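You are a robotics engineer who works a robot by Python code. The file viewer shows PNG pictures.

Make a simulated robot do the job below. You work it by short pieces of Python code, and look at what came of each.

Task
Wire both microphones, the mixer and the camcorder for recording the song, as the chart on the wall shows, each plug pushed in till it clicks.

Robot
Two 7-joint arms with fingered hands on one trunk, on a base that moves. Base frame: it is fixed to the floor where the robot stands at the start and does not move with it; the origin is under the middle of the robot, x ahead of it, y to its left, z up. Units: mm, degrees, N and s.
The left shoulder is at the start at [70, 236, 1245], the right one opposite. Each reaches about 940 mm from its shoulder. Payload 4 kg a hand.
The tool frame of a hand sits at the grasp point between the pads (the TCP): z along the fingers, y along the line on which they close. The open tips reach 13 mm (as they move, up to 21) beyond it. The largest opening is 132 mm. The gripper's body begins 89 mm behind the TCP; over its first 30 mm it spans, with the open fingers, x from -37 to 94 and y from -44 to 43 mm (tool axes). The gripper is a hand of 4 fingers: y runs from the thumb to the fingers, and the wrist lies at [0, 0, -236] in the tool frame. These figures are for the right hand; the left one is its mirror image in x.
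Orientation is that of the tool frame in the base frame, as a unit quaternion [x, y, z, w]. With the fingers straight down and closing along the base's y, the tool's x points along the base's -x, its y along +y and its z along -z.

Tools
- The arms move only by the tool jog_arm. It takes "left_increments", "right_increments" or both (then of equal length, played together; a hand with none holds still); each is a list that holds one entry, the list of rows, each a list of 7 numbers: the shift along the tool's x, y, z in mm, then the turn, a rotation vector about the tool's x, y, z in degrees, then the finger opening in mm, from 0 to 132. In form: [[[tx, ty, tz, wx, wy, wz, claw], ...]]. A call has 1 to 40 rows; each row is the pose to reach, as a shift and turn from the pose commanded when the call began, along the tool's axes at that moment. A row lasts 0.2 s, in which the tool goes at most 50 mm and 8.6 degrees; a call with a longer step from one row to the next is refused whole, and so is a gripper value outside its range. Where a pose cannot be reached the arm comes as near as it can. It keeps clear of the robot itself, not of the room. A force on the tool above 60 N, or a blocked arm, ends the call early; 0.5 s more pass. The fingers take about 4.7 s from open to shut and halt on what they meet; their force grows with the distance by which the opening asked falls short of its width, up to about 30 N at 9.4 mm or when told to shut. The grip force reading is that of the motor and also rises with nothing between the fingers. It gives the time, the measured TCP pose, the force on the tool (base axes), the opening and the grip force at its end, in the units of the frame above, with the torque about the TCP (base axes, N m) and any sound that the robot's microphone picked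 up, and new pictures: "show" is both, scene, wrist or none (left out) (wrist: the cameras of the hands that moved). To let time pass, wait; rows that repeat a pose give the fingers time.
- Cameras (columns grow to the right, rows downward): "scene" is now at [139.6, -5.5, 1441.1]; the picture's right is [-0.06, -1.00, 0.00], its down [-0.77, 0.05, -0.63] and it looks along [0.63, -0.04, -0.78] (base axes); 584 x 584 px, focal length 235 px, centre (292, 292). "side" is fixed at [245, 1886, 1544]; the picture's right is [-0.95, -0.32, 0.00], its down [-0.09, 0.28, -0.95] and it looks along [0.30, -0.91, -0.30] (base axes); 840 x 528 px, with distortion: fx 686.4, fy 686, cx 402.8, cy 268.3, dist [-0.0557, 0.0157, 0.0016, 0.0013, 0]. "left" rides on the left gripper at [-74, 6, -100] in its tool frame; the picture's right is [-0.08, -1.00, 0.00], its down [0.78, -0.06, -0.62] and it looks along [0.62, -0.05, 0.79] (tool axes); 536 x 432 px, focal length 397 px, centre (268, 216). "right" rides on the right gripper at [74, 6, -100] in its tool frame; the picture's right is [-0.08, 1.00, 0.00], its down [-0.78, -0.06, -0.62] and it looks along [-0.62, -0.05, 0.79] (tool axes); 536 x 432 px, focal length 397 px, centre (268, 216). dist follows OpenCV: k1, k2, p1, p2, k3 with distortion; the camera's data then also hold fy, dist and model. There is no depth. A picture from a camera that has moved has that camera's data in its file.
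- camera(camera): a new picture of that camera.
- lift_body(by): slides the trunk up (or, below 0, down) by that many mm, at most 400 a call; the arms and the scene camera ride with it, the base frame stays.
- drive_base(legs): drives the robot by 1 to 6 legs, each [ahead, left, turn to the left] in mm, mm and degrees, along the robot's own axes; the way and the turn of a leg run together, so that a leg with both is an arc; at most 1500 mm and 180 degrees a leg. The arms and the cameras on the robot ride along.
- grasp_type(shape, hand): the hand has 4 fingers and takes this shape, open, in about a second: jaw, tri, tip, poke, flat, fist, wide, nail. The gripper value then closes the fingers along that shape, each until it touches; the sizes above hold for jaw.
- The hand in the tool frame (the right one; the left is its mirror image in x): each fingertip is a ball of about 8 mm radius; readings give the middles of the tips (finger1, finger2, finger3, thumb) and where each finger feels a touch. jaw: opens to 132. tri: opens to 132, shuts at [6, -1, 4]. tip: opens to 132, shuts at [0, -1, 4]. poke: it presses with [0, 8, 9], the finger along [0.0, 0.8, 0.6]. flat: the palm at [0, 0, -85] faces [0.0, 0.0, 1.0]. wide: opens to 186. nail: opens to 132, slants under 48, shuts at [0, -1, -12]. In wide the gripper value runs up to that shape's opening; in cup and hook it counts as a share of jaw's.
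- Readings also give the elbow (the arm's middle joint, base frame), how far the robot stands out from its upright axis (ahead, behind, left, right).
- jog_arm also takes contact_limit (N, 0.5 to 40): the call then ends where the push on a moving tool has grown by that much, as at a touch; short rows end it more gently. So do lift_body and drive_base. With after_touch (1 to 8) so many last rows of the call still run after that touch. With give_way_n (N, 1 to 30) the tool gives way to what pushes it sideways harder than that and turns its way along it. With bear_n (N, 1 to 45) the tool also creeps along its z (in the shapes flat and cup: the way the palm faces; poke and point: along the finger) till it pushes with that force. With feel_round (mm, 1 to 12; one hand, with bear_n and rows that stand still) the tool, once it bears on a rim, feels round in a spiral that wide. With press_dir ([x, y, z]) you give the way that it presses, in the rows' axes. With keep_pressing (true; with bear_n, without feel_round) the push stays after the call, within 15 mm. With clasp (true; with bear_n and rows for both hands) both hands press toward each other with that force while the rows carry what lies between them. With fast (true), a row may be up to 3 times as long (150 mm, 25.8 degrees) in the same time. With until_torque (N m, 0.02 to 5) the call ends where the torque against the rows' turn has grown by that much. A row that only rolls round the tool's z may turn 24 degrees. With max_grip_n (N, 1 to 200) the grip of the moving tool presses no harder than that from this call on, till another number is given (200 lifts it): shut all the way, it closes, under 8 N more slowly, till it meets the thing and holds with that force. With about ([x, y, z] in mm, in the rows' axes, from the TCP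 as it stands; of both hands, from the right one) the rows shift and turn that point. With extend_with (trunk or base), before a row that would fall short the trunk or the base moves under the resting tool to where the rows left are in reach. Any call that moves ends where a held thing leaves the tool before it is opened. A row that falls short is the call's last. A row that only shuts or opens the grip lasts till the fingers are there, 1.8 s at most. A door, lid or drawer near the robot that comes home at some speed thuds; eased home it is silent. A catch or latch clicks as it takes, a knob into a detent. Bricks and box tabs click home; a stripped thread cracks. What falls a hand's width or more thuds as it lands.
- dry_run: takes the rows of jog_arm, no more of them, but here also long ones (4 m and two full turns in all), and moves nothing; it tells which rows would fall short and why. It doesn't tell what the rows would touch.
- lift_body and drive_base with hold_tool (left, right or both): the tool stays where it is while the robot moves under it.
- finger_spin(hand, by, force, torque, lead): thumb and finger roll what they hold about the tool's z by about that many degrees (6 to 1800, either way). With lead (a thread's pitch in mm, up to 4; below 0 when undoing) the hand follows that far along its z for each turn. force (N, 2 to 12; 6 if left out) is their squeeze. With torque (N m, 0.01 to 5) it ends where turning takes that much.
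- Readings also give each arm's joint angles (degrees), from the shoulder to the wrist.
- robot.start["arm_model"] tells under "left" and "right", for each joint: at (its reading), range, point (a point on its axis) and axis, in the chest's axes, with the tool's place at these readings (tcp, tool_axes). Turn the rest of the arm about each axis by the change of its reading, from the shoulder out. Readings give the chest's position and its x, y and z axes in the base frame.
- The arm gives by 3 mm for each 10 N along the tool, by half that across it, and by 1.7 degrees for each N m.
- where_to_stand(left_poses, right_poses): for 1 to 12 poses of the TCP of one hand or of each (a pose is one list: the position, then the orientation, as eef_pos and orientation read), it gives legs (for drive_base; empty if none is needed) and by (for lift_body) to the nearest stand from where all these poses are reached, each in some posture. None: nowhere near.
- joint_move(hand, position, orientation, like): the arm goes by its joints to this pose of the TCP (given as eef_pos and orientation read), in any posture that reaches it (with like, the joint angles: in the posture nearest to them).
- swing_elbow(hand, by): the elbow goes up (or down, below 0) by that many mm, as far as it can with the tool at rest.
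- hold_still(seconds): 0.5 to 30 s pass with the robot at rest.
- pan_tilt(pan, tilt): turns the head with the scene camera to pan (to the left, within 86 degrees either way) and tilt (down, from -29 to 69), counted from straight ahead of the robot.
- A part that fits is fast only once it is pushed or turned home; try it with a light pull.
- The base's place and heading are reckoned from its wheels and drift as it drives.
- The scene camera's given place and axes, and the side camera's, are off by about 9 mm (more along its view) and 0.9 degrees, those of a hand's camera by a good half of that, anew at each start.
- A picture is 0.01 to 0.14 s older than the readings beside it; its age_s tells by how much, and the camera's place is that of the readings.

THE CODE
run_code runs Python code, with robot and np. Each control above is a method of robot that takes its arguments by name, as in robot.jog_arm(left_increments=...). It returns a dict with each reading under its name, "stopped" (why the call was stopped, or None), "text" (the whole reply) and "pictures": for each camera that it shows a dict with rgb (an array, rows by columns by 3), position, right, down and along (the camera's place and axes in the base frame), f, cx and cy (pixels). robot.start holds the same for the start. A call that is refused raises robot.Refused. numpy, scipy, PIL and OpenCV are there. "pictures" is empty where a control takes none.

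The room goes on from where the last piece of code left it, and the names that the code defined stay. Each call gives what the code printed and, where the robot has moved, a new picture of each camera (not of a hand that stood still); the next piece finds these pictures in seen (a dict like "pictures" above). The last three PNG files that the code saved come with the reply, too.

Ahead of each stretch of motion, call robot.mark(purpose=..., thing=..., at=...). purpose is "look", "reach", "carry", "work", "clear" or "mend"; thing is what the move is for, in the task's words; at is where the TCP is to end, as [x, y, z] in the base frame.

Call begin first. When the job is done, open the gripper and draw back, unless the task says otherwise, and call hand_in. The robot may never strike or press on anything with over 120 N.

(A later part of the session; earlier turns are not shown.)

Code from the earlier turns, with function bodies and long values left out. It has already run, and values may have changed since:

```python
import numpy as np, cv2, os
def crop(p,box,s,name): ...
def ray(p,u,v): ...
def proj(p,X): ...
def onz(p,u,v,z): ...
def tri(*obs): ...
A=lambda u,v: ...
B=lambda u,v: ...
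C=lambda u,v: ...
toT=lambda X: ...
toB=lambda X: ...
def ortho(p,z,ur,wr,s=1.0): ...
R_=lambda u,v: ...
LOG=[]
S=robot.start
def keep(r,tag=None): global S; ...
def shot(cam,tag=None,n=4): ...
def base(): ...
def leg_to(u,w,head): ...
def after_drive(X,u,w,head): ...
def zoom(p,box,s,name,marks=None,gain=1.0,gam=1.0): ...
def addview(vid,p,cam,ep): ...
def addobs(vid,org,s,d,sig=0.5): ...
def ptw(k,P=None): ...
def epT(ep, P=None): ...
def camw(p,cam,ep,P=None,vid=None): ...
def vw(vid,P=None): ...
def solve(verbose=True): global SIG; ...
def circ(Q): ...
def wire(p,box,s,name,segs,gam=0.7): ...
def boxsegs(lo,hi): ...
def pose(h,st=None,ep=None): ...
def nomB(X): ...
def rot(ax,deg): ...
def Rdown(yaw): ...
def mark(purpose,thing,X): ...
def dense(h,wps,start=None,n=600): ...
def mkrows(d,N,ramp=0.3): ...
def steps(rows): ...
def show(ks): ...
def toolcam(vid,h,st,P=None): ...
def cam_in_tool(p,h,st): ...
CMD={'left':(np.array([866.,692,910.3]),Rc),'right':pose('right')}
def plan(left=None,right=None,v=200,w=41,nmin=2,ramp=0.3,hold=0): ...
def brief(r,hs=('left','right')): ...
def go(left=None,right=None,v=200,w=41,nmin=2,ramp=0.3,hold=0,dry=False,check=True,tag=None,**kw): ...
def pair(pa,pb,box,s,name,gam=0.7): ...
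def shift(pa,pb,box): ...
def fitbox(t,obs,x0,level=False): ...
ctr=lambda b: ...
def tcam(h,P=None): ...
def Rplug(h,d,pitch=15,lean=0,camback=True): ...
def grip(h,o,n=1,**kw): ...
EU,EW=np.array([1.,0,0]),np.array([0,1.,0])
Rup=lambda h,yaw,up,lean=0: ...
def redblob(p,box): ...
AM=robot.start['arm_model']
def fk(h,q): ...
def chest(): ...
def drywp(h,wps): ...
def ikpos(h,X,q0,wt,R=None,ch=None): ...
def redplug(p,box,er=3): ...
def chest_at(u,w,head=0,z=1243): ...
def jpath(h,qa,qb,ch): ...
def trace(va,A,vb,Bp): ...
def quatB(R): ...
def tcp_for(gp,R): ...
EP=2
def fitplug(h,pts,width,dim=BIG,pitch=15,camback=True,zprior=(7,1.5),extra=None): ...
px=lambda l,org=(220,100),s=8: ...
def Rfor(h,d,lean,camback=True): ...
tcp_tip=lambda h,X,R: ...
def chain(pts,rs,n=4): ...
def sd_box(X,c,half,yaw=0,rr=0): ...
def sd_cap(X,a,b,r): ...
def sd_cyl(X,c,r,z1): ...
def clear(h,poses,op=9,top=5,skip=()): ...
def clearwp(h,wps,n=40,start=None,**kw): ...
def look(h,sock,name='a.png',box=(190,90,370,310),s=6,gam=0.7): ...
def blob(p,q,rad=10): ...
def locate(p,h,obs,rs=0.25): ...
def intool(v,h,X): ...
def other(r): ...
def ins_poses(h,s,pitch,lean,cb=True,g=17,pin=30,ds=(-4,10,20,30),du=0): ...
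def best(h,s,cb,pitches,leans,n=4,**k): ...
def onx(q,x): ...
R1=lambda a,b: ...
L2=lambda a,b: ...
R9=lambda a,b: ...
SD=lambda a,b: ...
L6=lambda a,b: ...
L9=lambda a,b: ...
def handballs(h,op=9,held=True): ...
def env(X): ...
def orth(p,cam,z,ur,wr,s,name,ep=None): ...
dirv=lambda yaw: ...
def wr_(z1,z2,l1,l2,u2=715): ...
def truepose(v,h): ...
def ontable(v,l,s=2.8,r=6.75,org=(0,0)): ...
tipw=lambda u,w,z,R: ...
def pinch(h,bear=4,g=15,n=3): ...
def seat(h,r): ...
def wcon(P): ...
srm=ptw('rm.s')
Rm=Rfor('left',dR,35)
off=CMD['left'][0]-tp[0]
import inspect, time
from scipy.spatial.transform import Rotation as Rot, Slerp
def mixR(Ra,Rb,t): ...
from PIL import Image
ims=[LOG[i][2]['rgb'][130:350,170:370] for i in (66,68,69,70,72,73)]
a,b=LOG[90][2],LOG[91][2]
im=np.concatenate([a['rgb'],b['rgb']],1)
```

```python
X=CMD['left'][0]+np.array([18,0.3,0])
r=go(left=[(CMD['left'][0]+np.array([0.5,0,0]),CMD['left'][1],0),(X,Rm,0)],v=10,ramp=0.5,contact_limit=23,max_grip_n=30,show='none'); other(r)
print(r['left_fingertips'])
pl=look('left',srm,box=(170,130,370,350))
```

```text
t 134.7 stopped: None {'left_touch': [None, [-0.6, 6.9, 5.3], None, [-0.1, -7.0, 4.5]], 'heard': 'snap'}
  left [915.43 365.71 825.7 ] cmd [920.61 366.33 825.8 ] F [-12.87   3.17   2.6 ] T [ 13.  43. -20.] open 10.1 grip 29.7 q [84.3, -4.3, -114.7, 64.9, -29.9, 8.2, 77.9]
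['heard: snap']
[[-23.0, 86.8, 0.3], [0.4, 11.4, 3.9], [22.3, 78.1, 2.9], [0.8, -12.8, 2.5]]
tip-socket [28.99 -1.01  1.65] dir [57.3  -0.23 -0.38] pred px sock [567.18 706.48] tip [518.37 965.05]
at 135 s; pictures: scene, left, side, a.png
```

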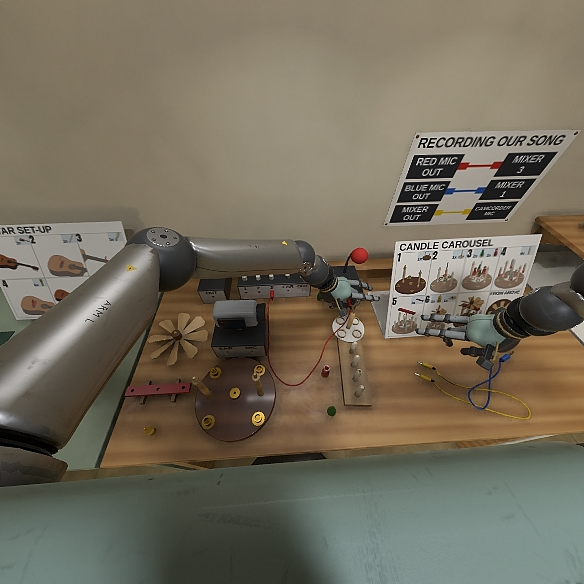

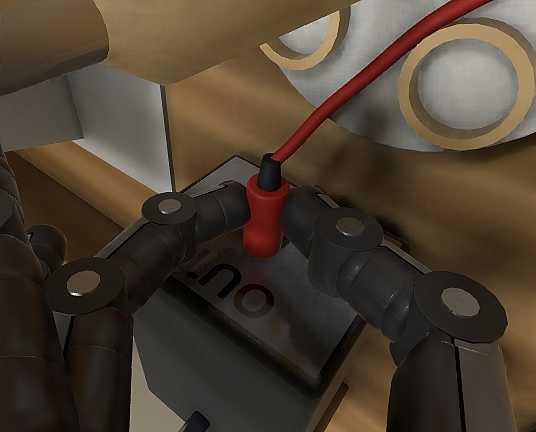

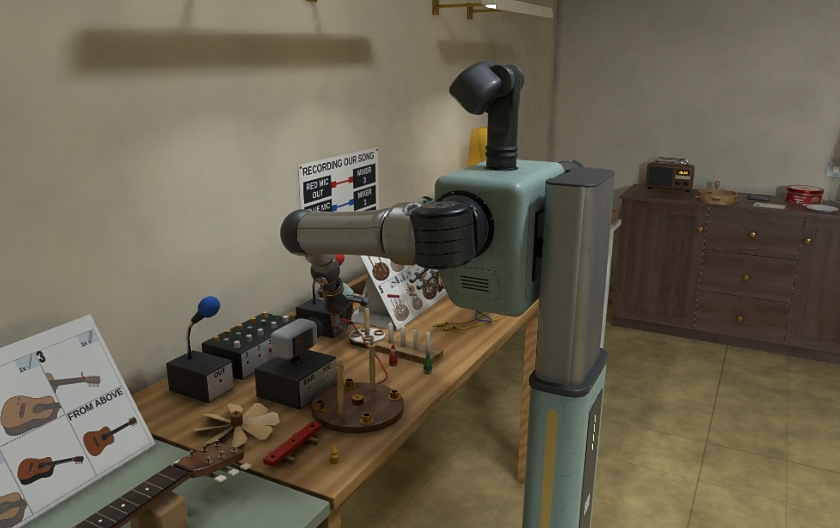

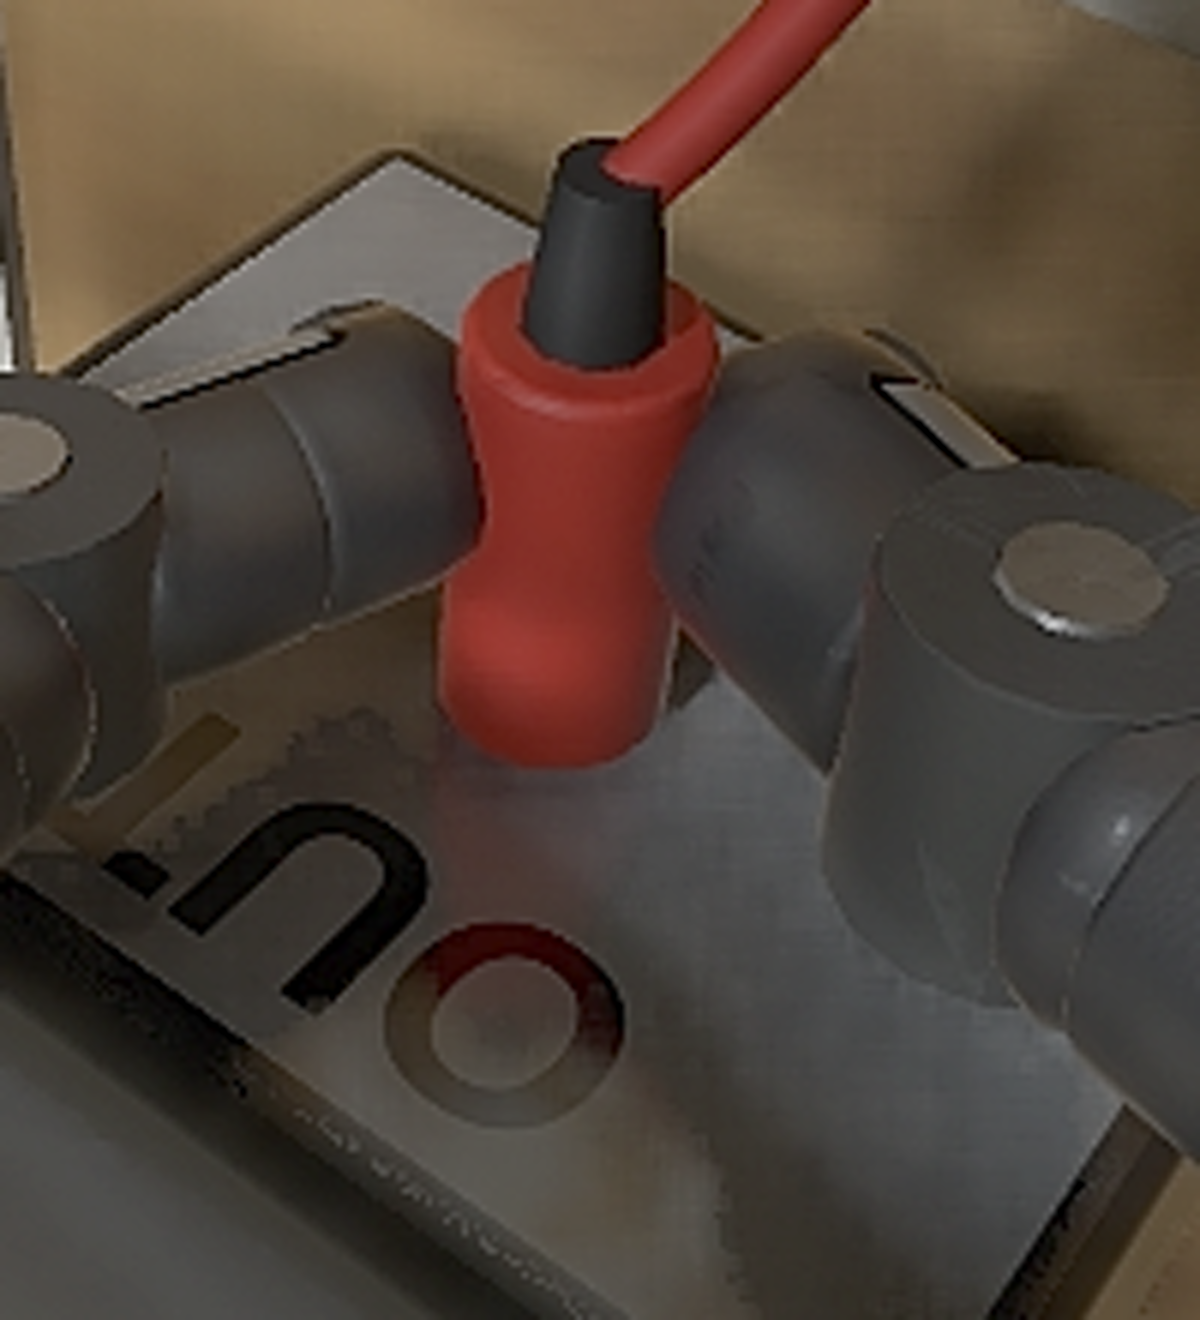

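```python
X=np.array([912.8,366.5,826.2])
mark('work','red plug in red mic OUT (light pull)',X)
r=go(left=[(X,Rm,0)],v=20,hold=1,show='none'); other(r)
pl=shot('left'); zoom(pl,(170,130,370,350),4,'a.png',gam=0.6)
```

```text
t 135.4 stopped: None {'left_touch': [None, [-0.4, 7.2, 5.0], None, [0.2, -7.0, 5.1]]}
  left [914.95 366.13 825.8 ] cmd [912.8 366.5 826.2] F [-4.16 -0.04  1.8 ] T [ -2.  10. -20.] open 10.1 grip 30.2 q [84.4, -3.7, -114.4, 66.4, -29.8, 6.7, 78.2]
[]
at 135 s; pictures: scene, side, a.png
```

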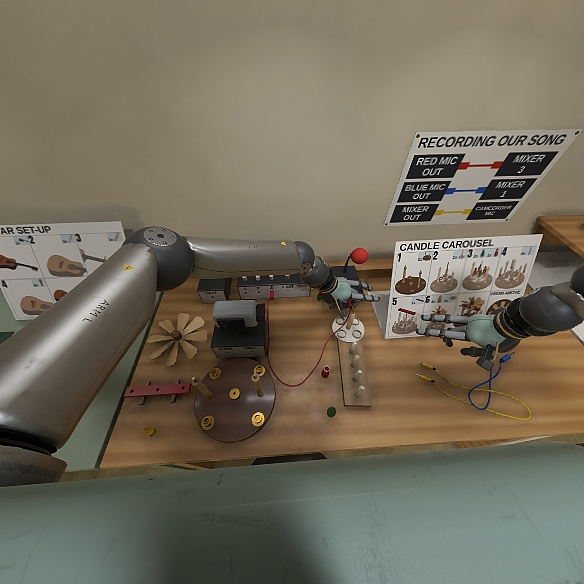

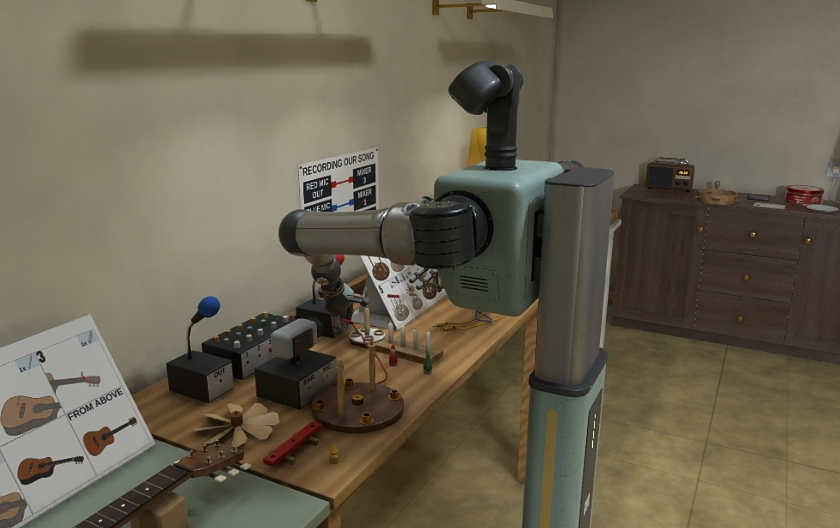

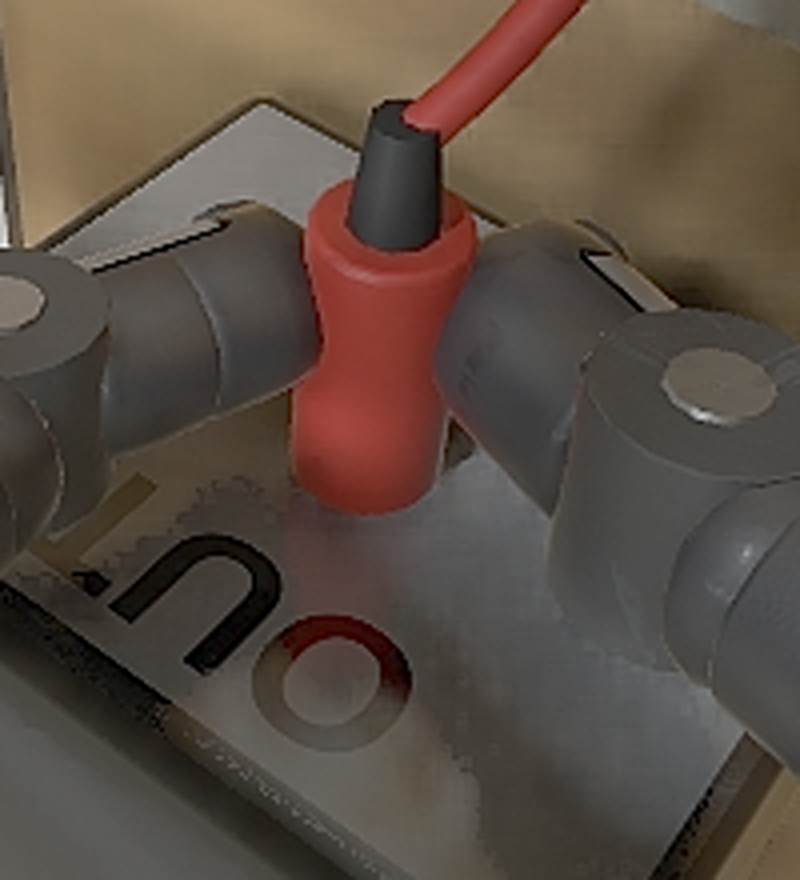

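```python
X=np.array([908.0,366.5,826.6])
r=go(left=[(X,Rm,0)],v=20,hold=1,show='none'); other(r)
pl=shot('left'); zoom(pl,(170,130,370,350),4,'a.png',gam=0.6)
ps=shot('scene'); orth(ps,'scene',787,(500,900),(-200,300),2.4,'b.png')
```

```text
t 136.1 stopped: None {'left_touch': [None, [0.1, 6.5, 5.3], None, [0.2, -6.8, 4.3]]}
  left [913.08 366.43 826.  ] cmd [908.  366.5 826.6] F [ 3.39 -2.44 -0.4 ] T [-36. -27. -30.] open 10.1 grip 30.1 q [84.5, -3.3, -114.2, 67.5, -29.8, 5.6, 78.4]
[]
at 136 s; pictures: scene, side, a.png, b.png
```

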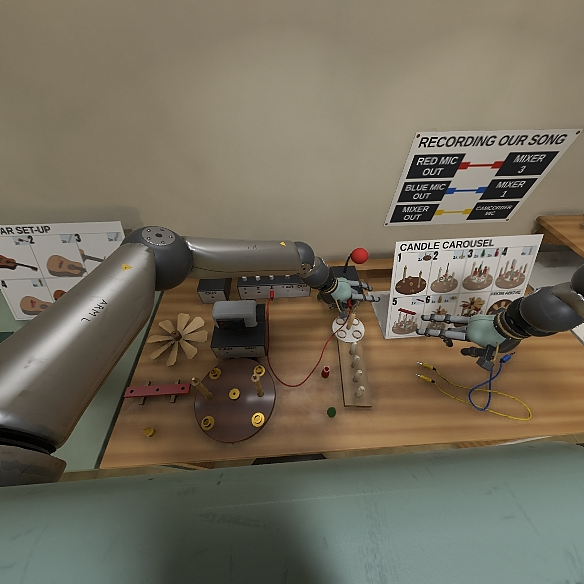

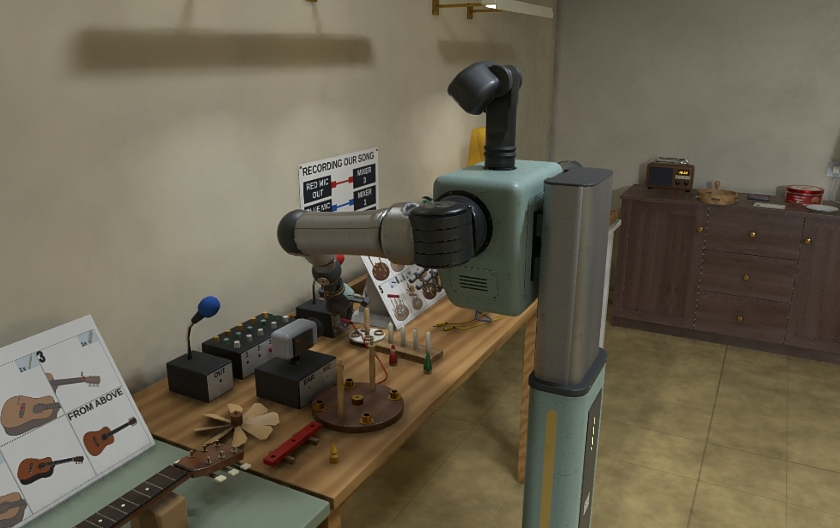

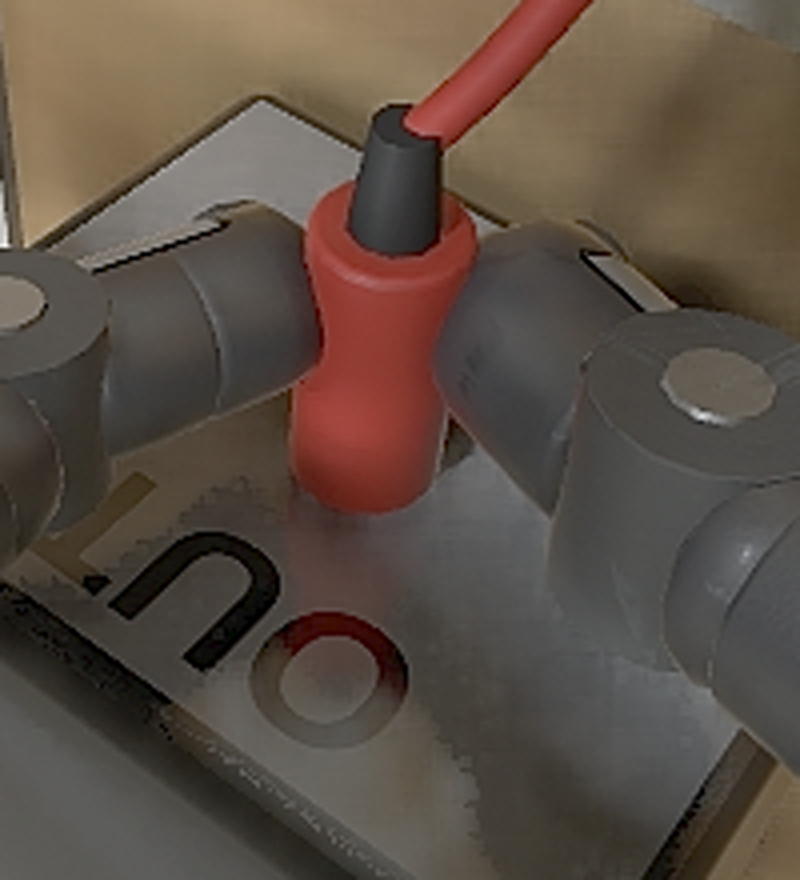

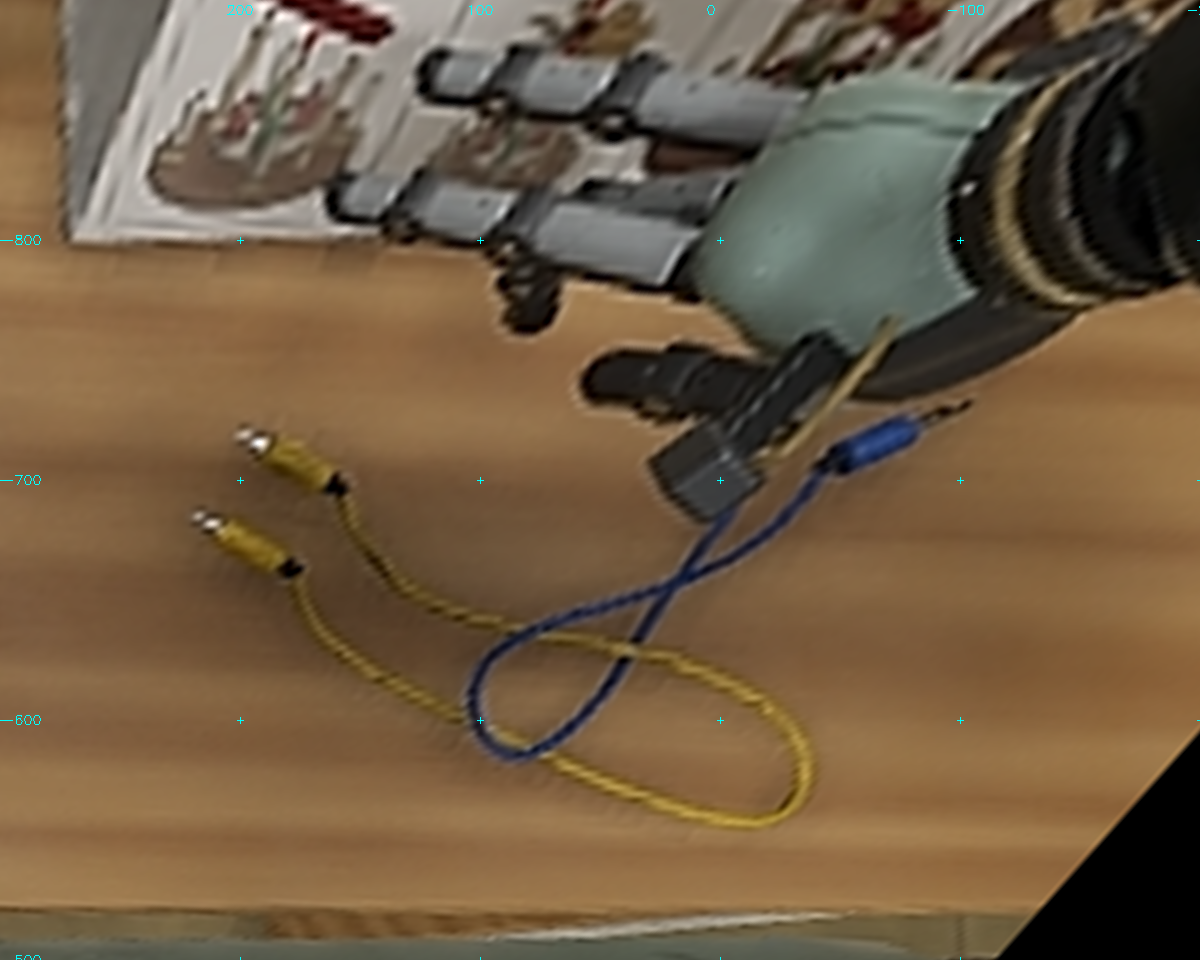

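```python
X0=np.array([912.,366.3,826.2]); 
for mid,end in (((0,28,30),(-5,150,95)),((0,25,35),(0,150,120)),((2,30,30),(0,170,80))):
    wps=[(X0,Rm,20),(X0+mid,Rm,20),(X0+end,Rm,20)]
    print(mid,end,clearwp('left',[(a-off,b,o) for a,b,o in wps],start=(CMD['left'][0]-off,Rm),op=20))
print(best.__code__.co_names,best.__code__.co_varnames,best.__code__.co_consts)
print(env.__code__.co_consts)
for h,s,cb in(('left','mx.s1',True),('left','mx.s1',False),('right','mx.s1',True),('right','mx.s1',False),('left','bm.s',True),('right','bm.s',True)):
    print(h,s,cb); print(best(h,s,cb,range(-20,31,5),range(-50,51,5),n=4))
```

```text
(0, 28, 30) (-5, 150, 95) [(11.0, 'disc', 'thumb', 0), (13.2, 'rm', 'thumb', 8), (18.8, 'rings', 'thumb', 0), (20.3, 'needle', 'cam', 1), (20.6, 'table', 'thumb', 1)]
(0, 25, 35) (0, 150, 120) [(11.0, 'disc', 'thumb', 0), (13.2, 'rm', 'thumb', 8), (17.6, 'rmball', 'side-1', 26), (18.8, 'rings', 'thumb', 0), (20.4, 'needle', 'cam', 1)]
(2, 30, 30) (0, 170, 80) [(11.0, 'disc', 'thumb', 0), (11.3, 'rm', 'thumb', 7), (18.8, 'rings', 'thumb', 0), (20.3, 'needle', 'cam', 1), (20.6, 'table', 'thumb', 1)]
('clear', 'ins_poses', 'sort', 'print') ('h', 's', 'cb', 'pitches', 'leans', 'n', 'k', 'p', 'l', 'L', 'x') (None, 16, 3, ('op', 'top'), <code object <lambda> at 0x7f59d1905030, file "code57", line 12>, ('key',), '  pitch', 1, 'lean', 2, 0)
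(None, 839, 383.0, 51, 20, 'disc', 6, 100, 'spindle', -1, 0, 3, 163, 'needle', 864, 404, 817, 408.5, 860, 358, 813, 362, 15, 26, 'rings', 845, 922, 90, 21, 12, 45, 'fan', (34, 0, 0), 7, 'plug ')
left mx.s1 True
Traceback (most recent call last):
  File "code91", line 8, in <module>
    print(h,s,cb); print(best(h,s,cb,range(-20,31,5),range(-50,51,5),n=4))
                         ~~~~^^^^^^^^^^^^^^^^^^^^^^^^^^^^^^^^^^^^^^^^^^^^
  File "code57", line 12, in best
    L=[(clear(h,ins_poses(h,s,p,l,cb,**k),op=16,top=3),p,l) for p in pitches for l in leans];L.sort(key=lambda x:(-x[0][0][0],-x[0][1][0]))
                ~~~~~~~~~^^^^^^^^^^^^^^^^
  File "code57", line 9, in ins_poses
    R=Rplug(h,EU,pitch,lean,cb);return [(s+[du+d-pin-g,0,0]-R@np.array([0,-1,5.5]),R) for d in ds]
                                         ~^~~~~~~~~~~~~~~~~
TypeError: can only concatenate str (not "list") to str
at 136 s; pictures: none, as the robot has not moved
```

```python
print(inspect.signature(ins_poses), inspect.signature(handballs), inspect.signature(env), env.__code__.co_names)
for h,s,cb in(('left','mx.s1',True),('left','mx.s1',False),('right','mx.s1',True),('right','mx.s1',False),('left','bm.s',True),('right','bm.s',True),('left','bm.s',False)):
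    print(h,s,cb); best(h,ptw(s),cb,range(-20,31,5),range(-50,51,5),n=4)
```

```text
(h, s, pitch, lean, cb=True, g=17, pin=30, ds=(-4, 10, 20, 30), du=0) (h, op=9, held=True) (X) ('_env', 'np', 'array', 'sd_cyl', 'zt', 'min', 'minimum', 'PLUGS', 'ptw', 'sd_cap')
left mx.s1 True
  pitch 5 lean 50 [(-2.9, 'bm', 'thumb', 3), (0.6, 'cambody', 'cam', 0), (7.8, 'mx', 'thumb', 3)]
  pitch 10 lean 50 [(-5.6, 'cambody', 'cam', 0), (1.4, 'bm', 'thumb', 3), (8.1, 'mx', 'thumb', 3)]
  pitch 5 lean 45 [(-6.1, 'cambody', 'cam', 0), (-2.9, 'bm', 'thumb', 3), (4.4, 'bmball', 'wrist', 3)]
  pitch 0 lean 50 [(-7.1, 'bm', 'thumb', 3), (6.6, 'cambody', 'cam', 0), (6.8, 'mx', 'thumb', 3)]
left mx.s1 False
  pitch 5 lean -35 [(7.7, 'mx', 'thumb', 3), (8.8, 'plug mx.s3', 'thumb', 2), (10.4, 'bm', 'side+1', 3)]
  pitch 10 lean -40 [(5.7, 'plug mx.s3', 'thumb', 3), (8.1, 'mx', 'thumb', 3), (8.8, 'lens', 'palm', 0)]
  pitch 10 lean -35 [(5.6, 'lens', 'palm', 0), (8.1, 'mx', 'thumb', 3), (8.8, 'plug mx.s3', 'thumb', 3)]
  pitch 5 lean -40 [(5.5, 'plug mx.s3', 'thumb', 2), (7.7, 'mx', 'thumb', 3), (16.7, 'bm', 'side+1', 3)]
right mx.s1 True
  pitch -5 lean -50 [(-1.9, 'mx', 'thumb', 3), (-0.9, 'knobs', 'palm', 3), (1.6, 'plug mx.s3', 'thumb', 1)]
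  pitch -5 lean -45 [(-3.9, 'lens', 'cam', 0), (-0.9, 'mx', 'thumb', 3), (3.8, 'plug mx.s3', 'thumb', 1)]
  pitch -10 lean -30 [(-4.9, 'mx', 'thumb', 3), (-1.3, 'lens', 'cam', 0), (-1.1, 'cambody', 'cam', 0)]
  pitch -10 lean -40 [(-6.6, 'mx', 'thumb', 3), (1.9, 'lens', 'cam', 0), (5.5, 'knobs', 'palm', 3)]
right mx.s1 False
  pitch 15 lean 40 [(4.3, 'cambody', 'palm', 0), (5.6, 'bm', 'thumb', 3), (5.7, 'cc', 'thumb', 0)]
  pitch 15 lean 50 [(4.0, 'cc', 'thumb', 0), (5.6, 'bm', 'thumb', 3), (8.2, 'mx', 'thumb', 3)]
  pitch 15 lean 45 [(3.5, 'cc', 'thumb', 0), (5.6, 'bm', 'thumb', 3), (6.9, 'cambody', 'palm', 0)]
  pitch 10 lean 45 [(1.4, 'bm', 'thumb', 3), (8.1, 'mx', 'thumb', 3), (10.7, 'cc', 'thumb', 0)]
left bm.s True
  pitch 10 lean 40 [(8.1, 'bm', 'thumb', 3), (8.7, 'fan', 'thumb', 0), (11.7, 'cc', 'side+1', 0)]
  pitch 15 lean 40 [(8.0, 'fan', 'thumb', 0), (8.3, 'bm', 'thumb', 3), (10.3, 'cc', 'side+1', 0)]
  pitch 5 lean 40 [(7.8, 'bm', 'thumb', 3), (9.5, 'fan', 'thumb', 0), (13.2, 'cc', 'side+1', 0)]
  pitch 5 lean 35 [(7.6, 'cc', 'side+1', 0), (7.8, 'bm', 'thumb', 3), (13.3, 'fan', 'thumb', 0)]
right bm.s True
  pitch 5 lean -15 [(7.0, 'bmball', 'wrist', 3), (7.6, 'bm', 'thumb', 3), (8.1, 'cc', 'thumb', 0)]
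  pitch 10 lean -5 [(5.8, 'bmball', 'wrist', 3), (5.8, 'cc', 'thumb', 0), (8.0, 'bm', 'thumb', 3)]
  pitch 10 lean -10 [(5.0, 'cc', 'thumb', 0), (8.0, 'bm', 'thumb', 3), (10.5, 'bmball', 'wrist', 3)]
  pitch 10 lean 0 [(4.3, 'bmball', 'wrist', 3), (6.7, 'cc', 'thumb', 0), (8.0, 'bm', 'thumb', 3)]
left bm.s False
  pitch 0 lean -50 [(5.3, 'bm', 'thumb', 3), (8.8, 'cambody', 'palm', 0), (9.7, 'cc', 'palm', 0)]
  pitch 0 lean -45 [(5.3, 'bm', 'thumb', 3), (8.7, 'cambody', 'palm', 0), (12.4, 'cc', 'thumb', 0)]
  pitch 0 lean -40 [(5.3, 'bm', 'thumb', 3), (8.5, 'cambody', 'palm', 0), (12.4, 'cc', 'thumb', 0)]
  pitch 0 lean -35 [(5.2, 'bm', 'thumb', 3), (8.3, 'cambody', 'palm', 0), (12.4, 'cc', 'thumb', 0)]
at 136 s; pictures: none, as the robot has not moved
```

```python
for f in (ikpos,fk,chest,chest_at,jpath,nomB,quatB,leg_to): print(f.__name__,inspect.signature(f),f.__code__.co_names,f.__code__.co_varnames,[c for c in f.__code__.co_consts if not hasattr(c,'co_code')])
print(chest()); print(chest_at(340,588))
print(fk('right',S['right_joint angles']),pose('right'))
for h in('left','right'): print([(j['range']) for j in AM[h]['joints']] if 'joints' in AM[h] else AM[h])
```

```text
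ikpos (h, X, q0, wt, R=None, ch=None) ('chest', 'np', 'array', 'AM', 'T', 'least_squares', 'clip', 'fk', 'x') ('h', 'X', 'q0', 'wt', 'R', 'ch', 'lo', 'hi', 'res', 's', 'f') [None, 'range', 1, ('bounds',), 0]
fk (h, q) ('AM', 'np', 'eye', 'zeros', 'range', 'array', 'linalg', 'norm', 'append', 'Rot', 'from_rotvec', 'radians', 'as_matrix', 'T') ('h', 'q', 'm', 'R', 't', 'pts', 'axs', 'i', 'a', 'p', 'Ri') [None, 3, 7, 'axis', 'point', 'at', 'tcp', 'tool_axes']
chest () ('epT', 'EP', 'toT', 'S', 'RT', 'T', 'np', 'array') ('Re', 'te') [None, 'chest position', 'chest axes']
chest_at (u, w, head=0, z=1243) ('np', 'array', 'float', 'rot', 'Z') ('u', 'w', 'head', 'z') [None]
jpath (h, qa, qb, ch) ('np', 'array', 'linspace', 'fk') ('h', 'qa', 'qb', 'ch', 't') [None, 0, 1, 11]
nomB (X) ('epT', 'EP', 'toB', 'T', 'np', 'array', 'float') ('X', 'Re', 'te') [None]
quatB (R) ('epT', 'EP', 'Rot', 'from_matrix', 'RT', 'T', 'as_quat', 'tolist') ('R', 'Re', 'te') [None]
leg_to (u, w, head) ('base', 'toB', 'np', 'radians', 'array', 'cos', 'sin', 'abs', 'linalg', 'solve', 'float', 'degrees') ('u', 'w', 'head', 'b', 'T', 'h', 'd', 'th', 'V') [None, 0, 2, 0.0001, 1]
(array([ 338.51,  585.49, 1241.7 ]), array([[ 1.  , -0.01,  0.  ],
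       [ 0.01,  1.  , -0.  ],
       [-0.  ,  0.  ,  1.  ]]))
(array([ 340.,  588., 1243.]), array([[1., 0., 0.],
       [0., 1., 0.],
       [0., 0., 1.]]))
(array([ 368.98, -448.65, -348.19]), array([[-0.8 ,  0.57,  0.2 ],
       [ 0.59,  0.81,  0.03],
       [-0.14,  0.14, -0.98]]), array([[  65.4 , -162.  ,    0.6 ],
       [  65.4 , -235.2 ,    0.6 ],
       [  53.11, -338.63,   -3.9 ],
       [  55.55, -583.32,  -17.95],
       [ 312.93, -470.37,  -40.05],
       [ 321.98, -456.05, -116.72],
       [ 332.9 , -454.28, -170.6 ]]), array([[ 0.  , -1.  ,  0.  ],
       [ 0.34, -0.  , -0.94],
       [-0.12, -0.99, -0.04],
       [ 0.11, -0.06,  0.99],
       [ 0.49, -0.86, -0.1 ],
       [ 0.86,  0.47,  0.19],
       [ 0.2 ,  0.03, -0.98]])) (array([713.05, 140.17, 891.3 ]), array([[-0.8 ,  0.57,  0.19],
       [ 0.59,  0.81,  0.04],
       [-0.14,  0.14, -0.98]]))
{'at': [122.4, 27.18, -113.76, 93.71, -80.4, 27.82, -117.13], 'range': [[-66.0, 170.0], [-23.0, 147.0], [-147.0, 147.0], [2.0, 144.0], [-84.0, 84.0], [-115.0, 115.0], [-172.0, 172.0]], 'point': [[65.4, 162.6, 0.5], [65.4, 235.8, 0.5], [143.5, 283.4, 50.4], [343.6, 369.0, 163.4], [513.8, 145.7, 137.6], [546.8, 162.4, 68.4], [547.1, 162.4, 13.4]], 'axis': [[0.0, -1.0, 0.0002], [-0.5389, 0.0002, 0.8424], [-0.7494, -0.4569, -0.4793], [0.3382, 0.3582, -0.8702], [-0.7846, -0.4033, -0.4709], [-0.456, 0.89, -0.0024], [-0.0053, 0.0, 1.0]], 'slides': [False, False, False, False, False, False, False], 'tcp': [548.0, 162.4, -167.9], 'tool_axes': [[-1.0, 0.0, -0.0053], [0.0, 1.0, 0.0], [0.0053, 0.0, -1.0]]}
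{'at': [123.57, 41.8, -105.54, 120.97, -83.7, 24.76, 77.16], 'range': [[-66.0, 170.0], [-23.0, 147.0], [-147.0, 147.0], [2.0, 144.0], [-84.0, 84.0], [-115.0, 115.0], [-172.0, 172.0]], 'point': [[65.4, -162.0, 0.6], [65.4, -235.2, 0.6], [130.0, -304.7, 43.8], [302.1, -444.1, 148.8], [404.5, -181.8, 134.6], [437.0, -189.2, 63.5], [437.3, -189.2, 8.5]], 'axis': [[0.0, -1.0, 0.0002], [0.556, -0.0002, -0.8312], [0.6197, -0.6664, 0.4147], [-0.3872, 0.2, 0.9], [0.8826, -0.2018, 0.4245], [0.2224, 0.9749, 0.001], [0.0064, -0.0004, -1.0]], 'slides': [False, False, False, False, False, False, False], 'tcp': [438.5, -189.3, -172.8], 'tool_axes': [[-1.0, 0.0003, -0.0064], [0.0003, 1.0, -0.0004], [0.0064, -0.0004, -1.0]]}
at 136 s; pictures: none, as the robot has not moved
```

```python
from scipy.optimize import minimize
def fastfk(h):
    m=AM[h]; ax=[np.array(a)/np.linalg.norm(a) for a in m['axis']]; pt=[np.array(p) for p in m['point']]; at=np.array(m['at'])
    K=[np.array([[0,-a[2],a[1]],[a[2],0,-a[0]],[-a[1],a[0],0]]) for a in ax]; K2=[k@k for k in K]; tcp=np.array(m['tcp']); TA=fk(h,at)[1]; I=np.eye(3)
    def f(q):
        R=I; t=np.zeros(3); P=[];A=[]; d=np.radians(q-at); s=np.sin(d); c=1-np.cos(d)
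        for i in range(7):
            P.append(R@pt[i]+t); A.append(R@ax[i]); Ri=I+s[i]*K[i]+c[i]*K2[i]; t=t+R@(pt[i]-Ri@pt[i]); R=R@Ri
        x=R@tcp+t; P=np.array(P);A=np.array(A)
        J=np.vstack([np.cross(A,x-P).T,200*A.T])*np.pi/180
        return x,R@TA,J,P
    return f
FF={h:fastfk(h) for h in('left','right')}
LO,HI=np.array(AM['left']['range']).T
def ikm(h,X,R,ch,q0,q2max=85):
    x=ch[1].T@(np.array(X,float)-ch[0]); Rr=ch[1].T@R; f=FF[h]; hi=HI.copy(); hi[1]=q2max+10; lo=LO.copy(); lo[3]=15
    cache={}
    def ev(z):
        k=z.tobytes()
        if k not in cache:
            p,Rq,J,P=f(z[:7]); cache.clear(); cache[k]=(np.r_[p-x,200*Rot.from_matrix(Rq@Rr.T).as_rotvec()],np.c_[J,np.zeros(6)])
        return cache[k]
    A=np.vstack([np.c_[np.eye(7),-np.ones(7)],np.c_[-np.eye(7),-np.ones(7)]]); b=np.r_[-lo,hi]
    q0=np.array(q0,float)
    s=minimize(lambda z:(-10*z[7]+0.002*np.sum((z[:7]-q0)**2),np.r_[0.004*(z[:7]-q0),-10]),np.r_[q0,0],jac=True,method='SLSQP',constraints=[{'type':'eq','fun':lambda z:ev(z)[0],'jac':lambda z:ev(z)[1]},{'type':'ineq','fun':lambda z:A@z+b,'jac':lambda z:A}],options={'maxiter':60,'ftol':1e-3})
    e=np.linalg.norm(ev(s.x)[0])
    return (s.x[7] if e<1 else -99),s.x[:7]
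qL=[100,20,-110,70,-60,20,60]; qLf=[100,20,-110,70,-60,20,-120]; qR=[100,30,-110,80,-60,20,70]
POS={'L mx1':('left',*ins_poses('left',ptw('mx.s1'),6,-35,False)[3],qLf),
 'L pick':('left',np.array([880,550,794.]),Rplug('left',EU,1.5,0,False),qLf),
 'R bm':('right',*ins_poses('right',ptw('bm.s'),6,-14,True)[3],qR),
 'R b1':('right',np.array([717,-62,794.]),Rplug('right',dirv(-62),1.5,0),[100,70,-110,80,-60,20,70]),
 'R lift':('right',np.array([640,40,1300.]),Rplug('right',dirv(-30),45,0),[130,70,-110,80,-60,20,70]),
 'R ya':('right',np.array([707,176,794.]),Rplug('right',dirv(61),1.5,0),[100,70,-110,110,-60,20,0]),
 'L OUT':('left',*ins_poses('left',ptw('mx.sOUT'),7,28,True,pin=14,ds=(-4,14))[1],qL),
 'L MIC':('left',*ins_poses('left',ptw('cc2.sMIC'),7,25,True,pin=14,ds=(-4,14))[0],qL),
 'L bm':('left',*ins_poses('left',ptw('bm.s'),7,40,True)[3],qL)}
print(list(POS))
for st in [(340,586,0,1243),(390,586,0,1243),(390,586,0,1300),(420,586,0,1300),(420,560,0,1300),(340,586,-10,1243),(340,586,-20,1243),(340,586,10,1243),(340,586,20,1243),(340,586,0,1300)]:
    print(st,[int(ikm(h,X,R,chest_at(*st),q)[0]) for h,X,R,q in POS.values()])
for k,(h,X,R,q) in POS.items(): print(k,ikm(h,X,R,chest_at(340,586),q))
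```

```text
['L mx1', 'L pick', 'R bm', 'R b1', 'R lift', 'R ya', 'L OUT', 'L MIC', 'L bm']
(340, 586, 0, 1243) [1, 20, -10, 11, -48, 17, 34, 18, 43]
(390, 586, 0, 1243) [5, 22, -2, 2, -58, 9, 39, -125, 38]
(390, 586, 0, 1300) [5, 22, -6, 8, -24, 15, 38, -223, 42]
(420, 586, 0, 1300) [6, 22, 0, 3, -27, 11, 40, -84, 38]
(420, 560, 0, 1300) [7, 25, -8, 2, -26, 14, 43, -221, 36]
(340, 586, -10, 1243) [5, 25, -99, 23, -26, 23, 41, -189, 30]
(340, 586, -20, 1243) [6, 24, -99, 23, -7, 24, 42, 4, 15]
(340, 586, 10, 1243) [-47, 7, 10, -4, -69, 0, 16, 25, 41]
(340, 586, 20, 1243) [-99, -13, 29, -15, -121, -14, -3, 32, 28]
(340, 586, 0, 1300) [-25, 19, -99, 16, -19, 21, 32, 25, 45]
L mx1 (np.float64(1.5011028195655212), array([  84.32,  -21.5 , -144.34,   31.82,  -82.5 ,   16.14, -126.91]))
L pick (np.float64(20.426217818079568), array([  89.14,   -2.57, -117.24,   70.42,  -63.57,    6.74, -104.91]))
R bm (np.float64(-10.983576039304554), array([  87.25,  -33.98, -155.46,   27.89,  -23.91,   43.98,  101.74]))
R b1 (np.float64(11.427890462903944), array([ 106.  ,   83.57, -135.57,   80.45,  -60.39,    5.17,   59.88]))
R lift (np.float64(-48.49364136567438), array([ 218.49,   87.78, -138.33,  128.17, -132.49,    7.11,   51.01]))
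R ya (np.float64(17.58015967797922), array([  99.88,   77.42, -129.42,  116.81,  -60.86,  -10.2 ,  -25.33]))
L OUT (np.float64(34.85592904562131), array([ 78.81,  11.86, -98.39,  65.67, -49.14,   5.27,  55.63]))
L MIC (np.float64(18.38236711465413), array([ 49.63,  51.47, -70.13, 125.62, -65.62, -22.67,  60.24]))
L bm (np.float64(43.34436978025645), array([  78.43,   48.91, -103.66,   72.24,  -40.66,   31.71,   34.06]))
at 136 s; pictures: none, as the robot has not moved
```

```python
print(Rup('right',0,60,0),Rplug('right',EU,10,0))
def bestlift(X,ch):
    L=[]
    for yaw in(-30,0,30,60):
        for up in(40,65,90):
            m,q=ikm('right',X,Rup('right',yaw,up),ch,[70,40,-60,120,-30,0,50],q2max=75); L.append((m,yaw,up,q))
    return max(L,key=lambda x:x[0])
POS.pop('R lift',None)
POS['L MIC']=POS['L MIC'][:3]+([50,50,-70,125,-65,-22,60],)
POS['R OUT']=('right',*ins_poses('right',ptw('mx.sOUT'),30,-25,True,pin=14,ds=(-4,14))[1],qR)
print(list(POS))
for st in [(340,500,0,1243),(340,500,-15,1243),(340,430,0,1243),(340,430,-15,1243),(340,430,-15,1300),(300,430,-15,1243),(300,380,-10,1243),(340,500,25,1243),(340,430,30,1243),(340,430,40,1243),(360,560,20,1243)]:
    ch=chest_at(*st)
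    print(st,[int(ikm(h,X,R,ch,q)[0]) for h,X,R,q in POS.values()],[tuple(int(a) for a in bestlift(X,ch)[:3]) for X in([640,50,1290],[700,400,1360])] if st[2]<=0 else '')
```

```text
[[-0.26  0.    0.97]
 [ 0.    1.    0.  ]
 [-0.97  0.   -0.26]] [[-0.98  0.    0.17]
 [ 0.    1.    0.  ]
 [-0.17  0.   -0.98]]
['L mx1', 'L pick', 'R bm', 'R b1', 'R ya', 'L OUT', 'L MIC', 'L bm', 'R OUT']
(340, 500, 0, 1243) [6, 25, -99, 10, 20, 40, 18, 39, 48] [(-36, 60, 90), (9, 60, 40)]
(340, 500, -15, 1243) [7, 24, -99, 23, 24, 41, 4, 19, 29] [(-11, 60, 40), (17, 60, 40)]
(340, 430, 0, 1243) [8, 25, -99, 13, 18, 40, 21, 32, 40] [(-18, 60, 40), (9, 60, 40)]
(340, 430, -15, 1243) [7, 24, -99, 23, 24, 39, -4, 19, 19] [(0, 60, 40), (18, 60, 40)]
(340, 430, -15, 1300) [10, 27, -99, 27, 26, 42, 1, 28, 18] [(-9, 60, 40), (11, 60, 40)]
(300, 430, -15, 1243) [8, 24, -99, 23, 25, 41, 0, 29, 14] [(3, 60, 40), (24, 60, 40)]
(300, 380, -10, 1243) [9, 24, -99, 23, 25, 40, 2, 19, 14] [(2, 60, 40), (22, 60, 40)]
(340, 500, 25, 1243) [-72, -4, 20, -21, -12, 0, 36, -99, 30] 
(340, 430, 30, 1243) [-500867464762152, -2, 9, -24, -8, -1, 36, -99, 31] 
(340, 430, 40, 1243) [-99, -22, 30, -111, -19, -99, 36, -99, 24] 
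(360, 560, 20, 1243) [-56, -1, 26, -18, -14, 6, 28, 32, 27]
at 136 s; pictures: none, as the robot has not moved
```

```python
for i in range(40,65):
    st=LOG[i][3]
    if LOG[i][1]=='side': continue
    ep=2 if i>=59 else 1
    p,R=pose('right',st,ep); d=-R[:,0]; 
    print(i,LOG[i][1],p.round(0),'z-axis',R[:,2],st['right_joint angles'],st['robot x, y, heading'],st['chest position'][2])
ims=[LOG[i][2]['rgb'][:,100:] for i in range(45,59) if LOG[i][1]=='scene'][-6:]
im=np.concatenate([np.concatenate(ims[:3],1),np.concatenate(ims[3:],1)],0)
Image.fromarray(im).save('b.png')
```

```text
40 right [613. 217. 796.] z-axis [ 0.04  0.25 -0.97] [95.4, 80.3, -124.8, 115.2, -53.1, 0.1, -51.7] [328.3, 527.1, -9.4] 1243.3
41 right [613. 217. 796.] z-axis [ 0.04  0.25 -0.97] [95.4, 80.3, -124.8, 115.2, -53.1, 0.1, -51.7] [328.3, 527.1, -9.4] 1243.3
42 right [613. 216. 796.] z-axis [ 0.03  0.25 -0.97] [95.4, 80.2, -124.8, 115.2, -53.1, 0.1, -51.7] [328.3, 527.1, -9.4] 1243.3
43 right [609. 201. 852.] z-axis [ 0.03  0.25 -0.97] [101.2, 86.3, -119.0, 118.9, -64.6, 3.5, -51.6] [328.3, 527.1, -9.4] 1243.3
44 scene [ 591.  -33. 1308.] z-axis [ 0.84 -0.22 -0.5 ] [83.7, 128.2, -40.0, 120.9, -66.9, 11.5, 22.6] [328.3, 527.1, -9.4] 1243.2
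46 right [ 591.  -33. 1308.] z-axis [ 0.84 -0.22 -0.5 ] [83.7, 128.2, -40.0, 120.9, -66.9, 11.5, 22.6] [328.3, 527.1, -9.4] 1243.2
47 scene [ 627.  -51. 1399.] z-axis [ 0.91 -0.24 -0.35] [77.2, 121.8, -29.3, 111.8, -64.4, 8.7, 21.7] [328.3, 527.1, -9.4] 1243.1
49 scene [ 627.   -7. 1528.] z-axis [ 0.98 -0.18 -0.13] [68.1, 119.4, -9.4, 106.9, -61.7, 10.3, 24.7] [328.3, 527.1, -9.4] 1243.2
51 scene [ 927.  550. 1504.] z-axis [0.51 0.85 0.09] [-43.1, 140.9, 54.6, 85.9, 17.0, 16.1, 71.2] [328.3, 527.1, -9.4] 1244.4
53 scene [ 652.  510. 1220.] z-axis [0.15 0.98 0.09] [-46.5, 104.5, 29.0, 135.6, 23.0, 27.5, 29.2] [328.3, 527.1, -9.4] 1244.5
55 scene [ 672.  584. 1330.] z-axis [0.15 0.98 0.09] [89.8, 67.4, -77.4, 132.8, -1.4, 15.3, 42.9] [328.3, 527.1, -9.4] 1243.0
57 scene [ 639.  580. 1068.] z-axis [ 0.25  0.04 -0.97] [127.8, 14.8, -100.5, 126.9, -70.7, 14.0, 103.6] [328.3, 527.1, -9.4] 1243.4
59 scene [ 749.  584. 1070.] z-axis [ 0.25  0.04 -0.97] [127.8, 15.0, -100.5, 126.9, -70.7, 14.0, 103.5] [433.5, 514.9, -9.3] 1243.9
60 scene [ 749.  584. 1070.] z-axis [ 0.25  0.04 -0.97] [127.8, 15.0, -100.5, 126.9, -70.7, 14.0, 103.5] [433.5, 514.9, -9.3] 1243.9
61 left [ 749.  584. 1070.] z-axis [ 0.25  0.04 -0.97] [127.8, 15.0, -100.5, 126.9, -70.7, 14.0, 103.5] [433.5, 514.9, -9.3] 1243.9
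62 right [ 749.  584. 1070.] z-axis [ 0.25  0.04 -0.97] [127.8, 15.0, -100.5, 126.9, -70.7, 14.0, 103.5] [433.5, 514.9, -9.3] 1243.9
64 right [933. 614. 826.] z-axis [ 0.24  0.54 -0.81] [86.0, 26.7, -114.5, 91.1, -27.2, -2.4, 65.8] [433.5, 515.0, -9.3] 1242.3
at 136 s; pictures: b.png
```

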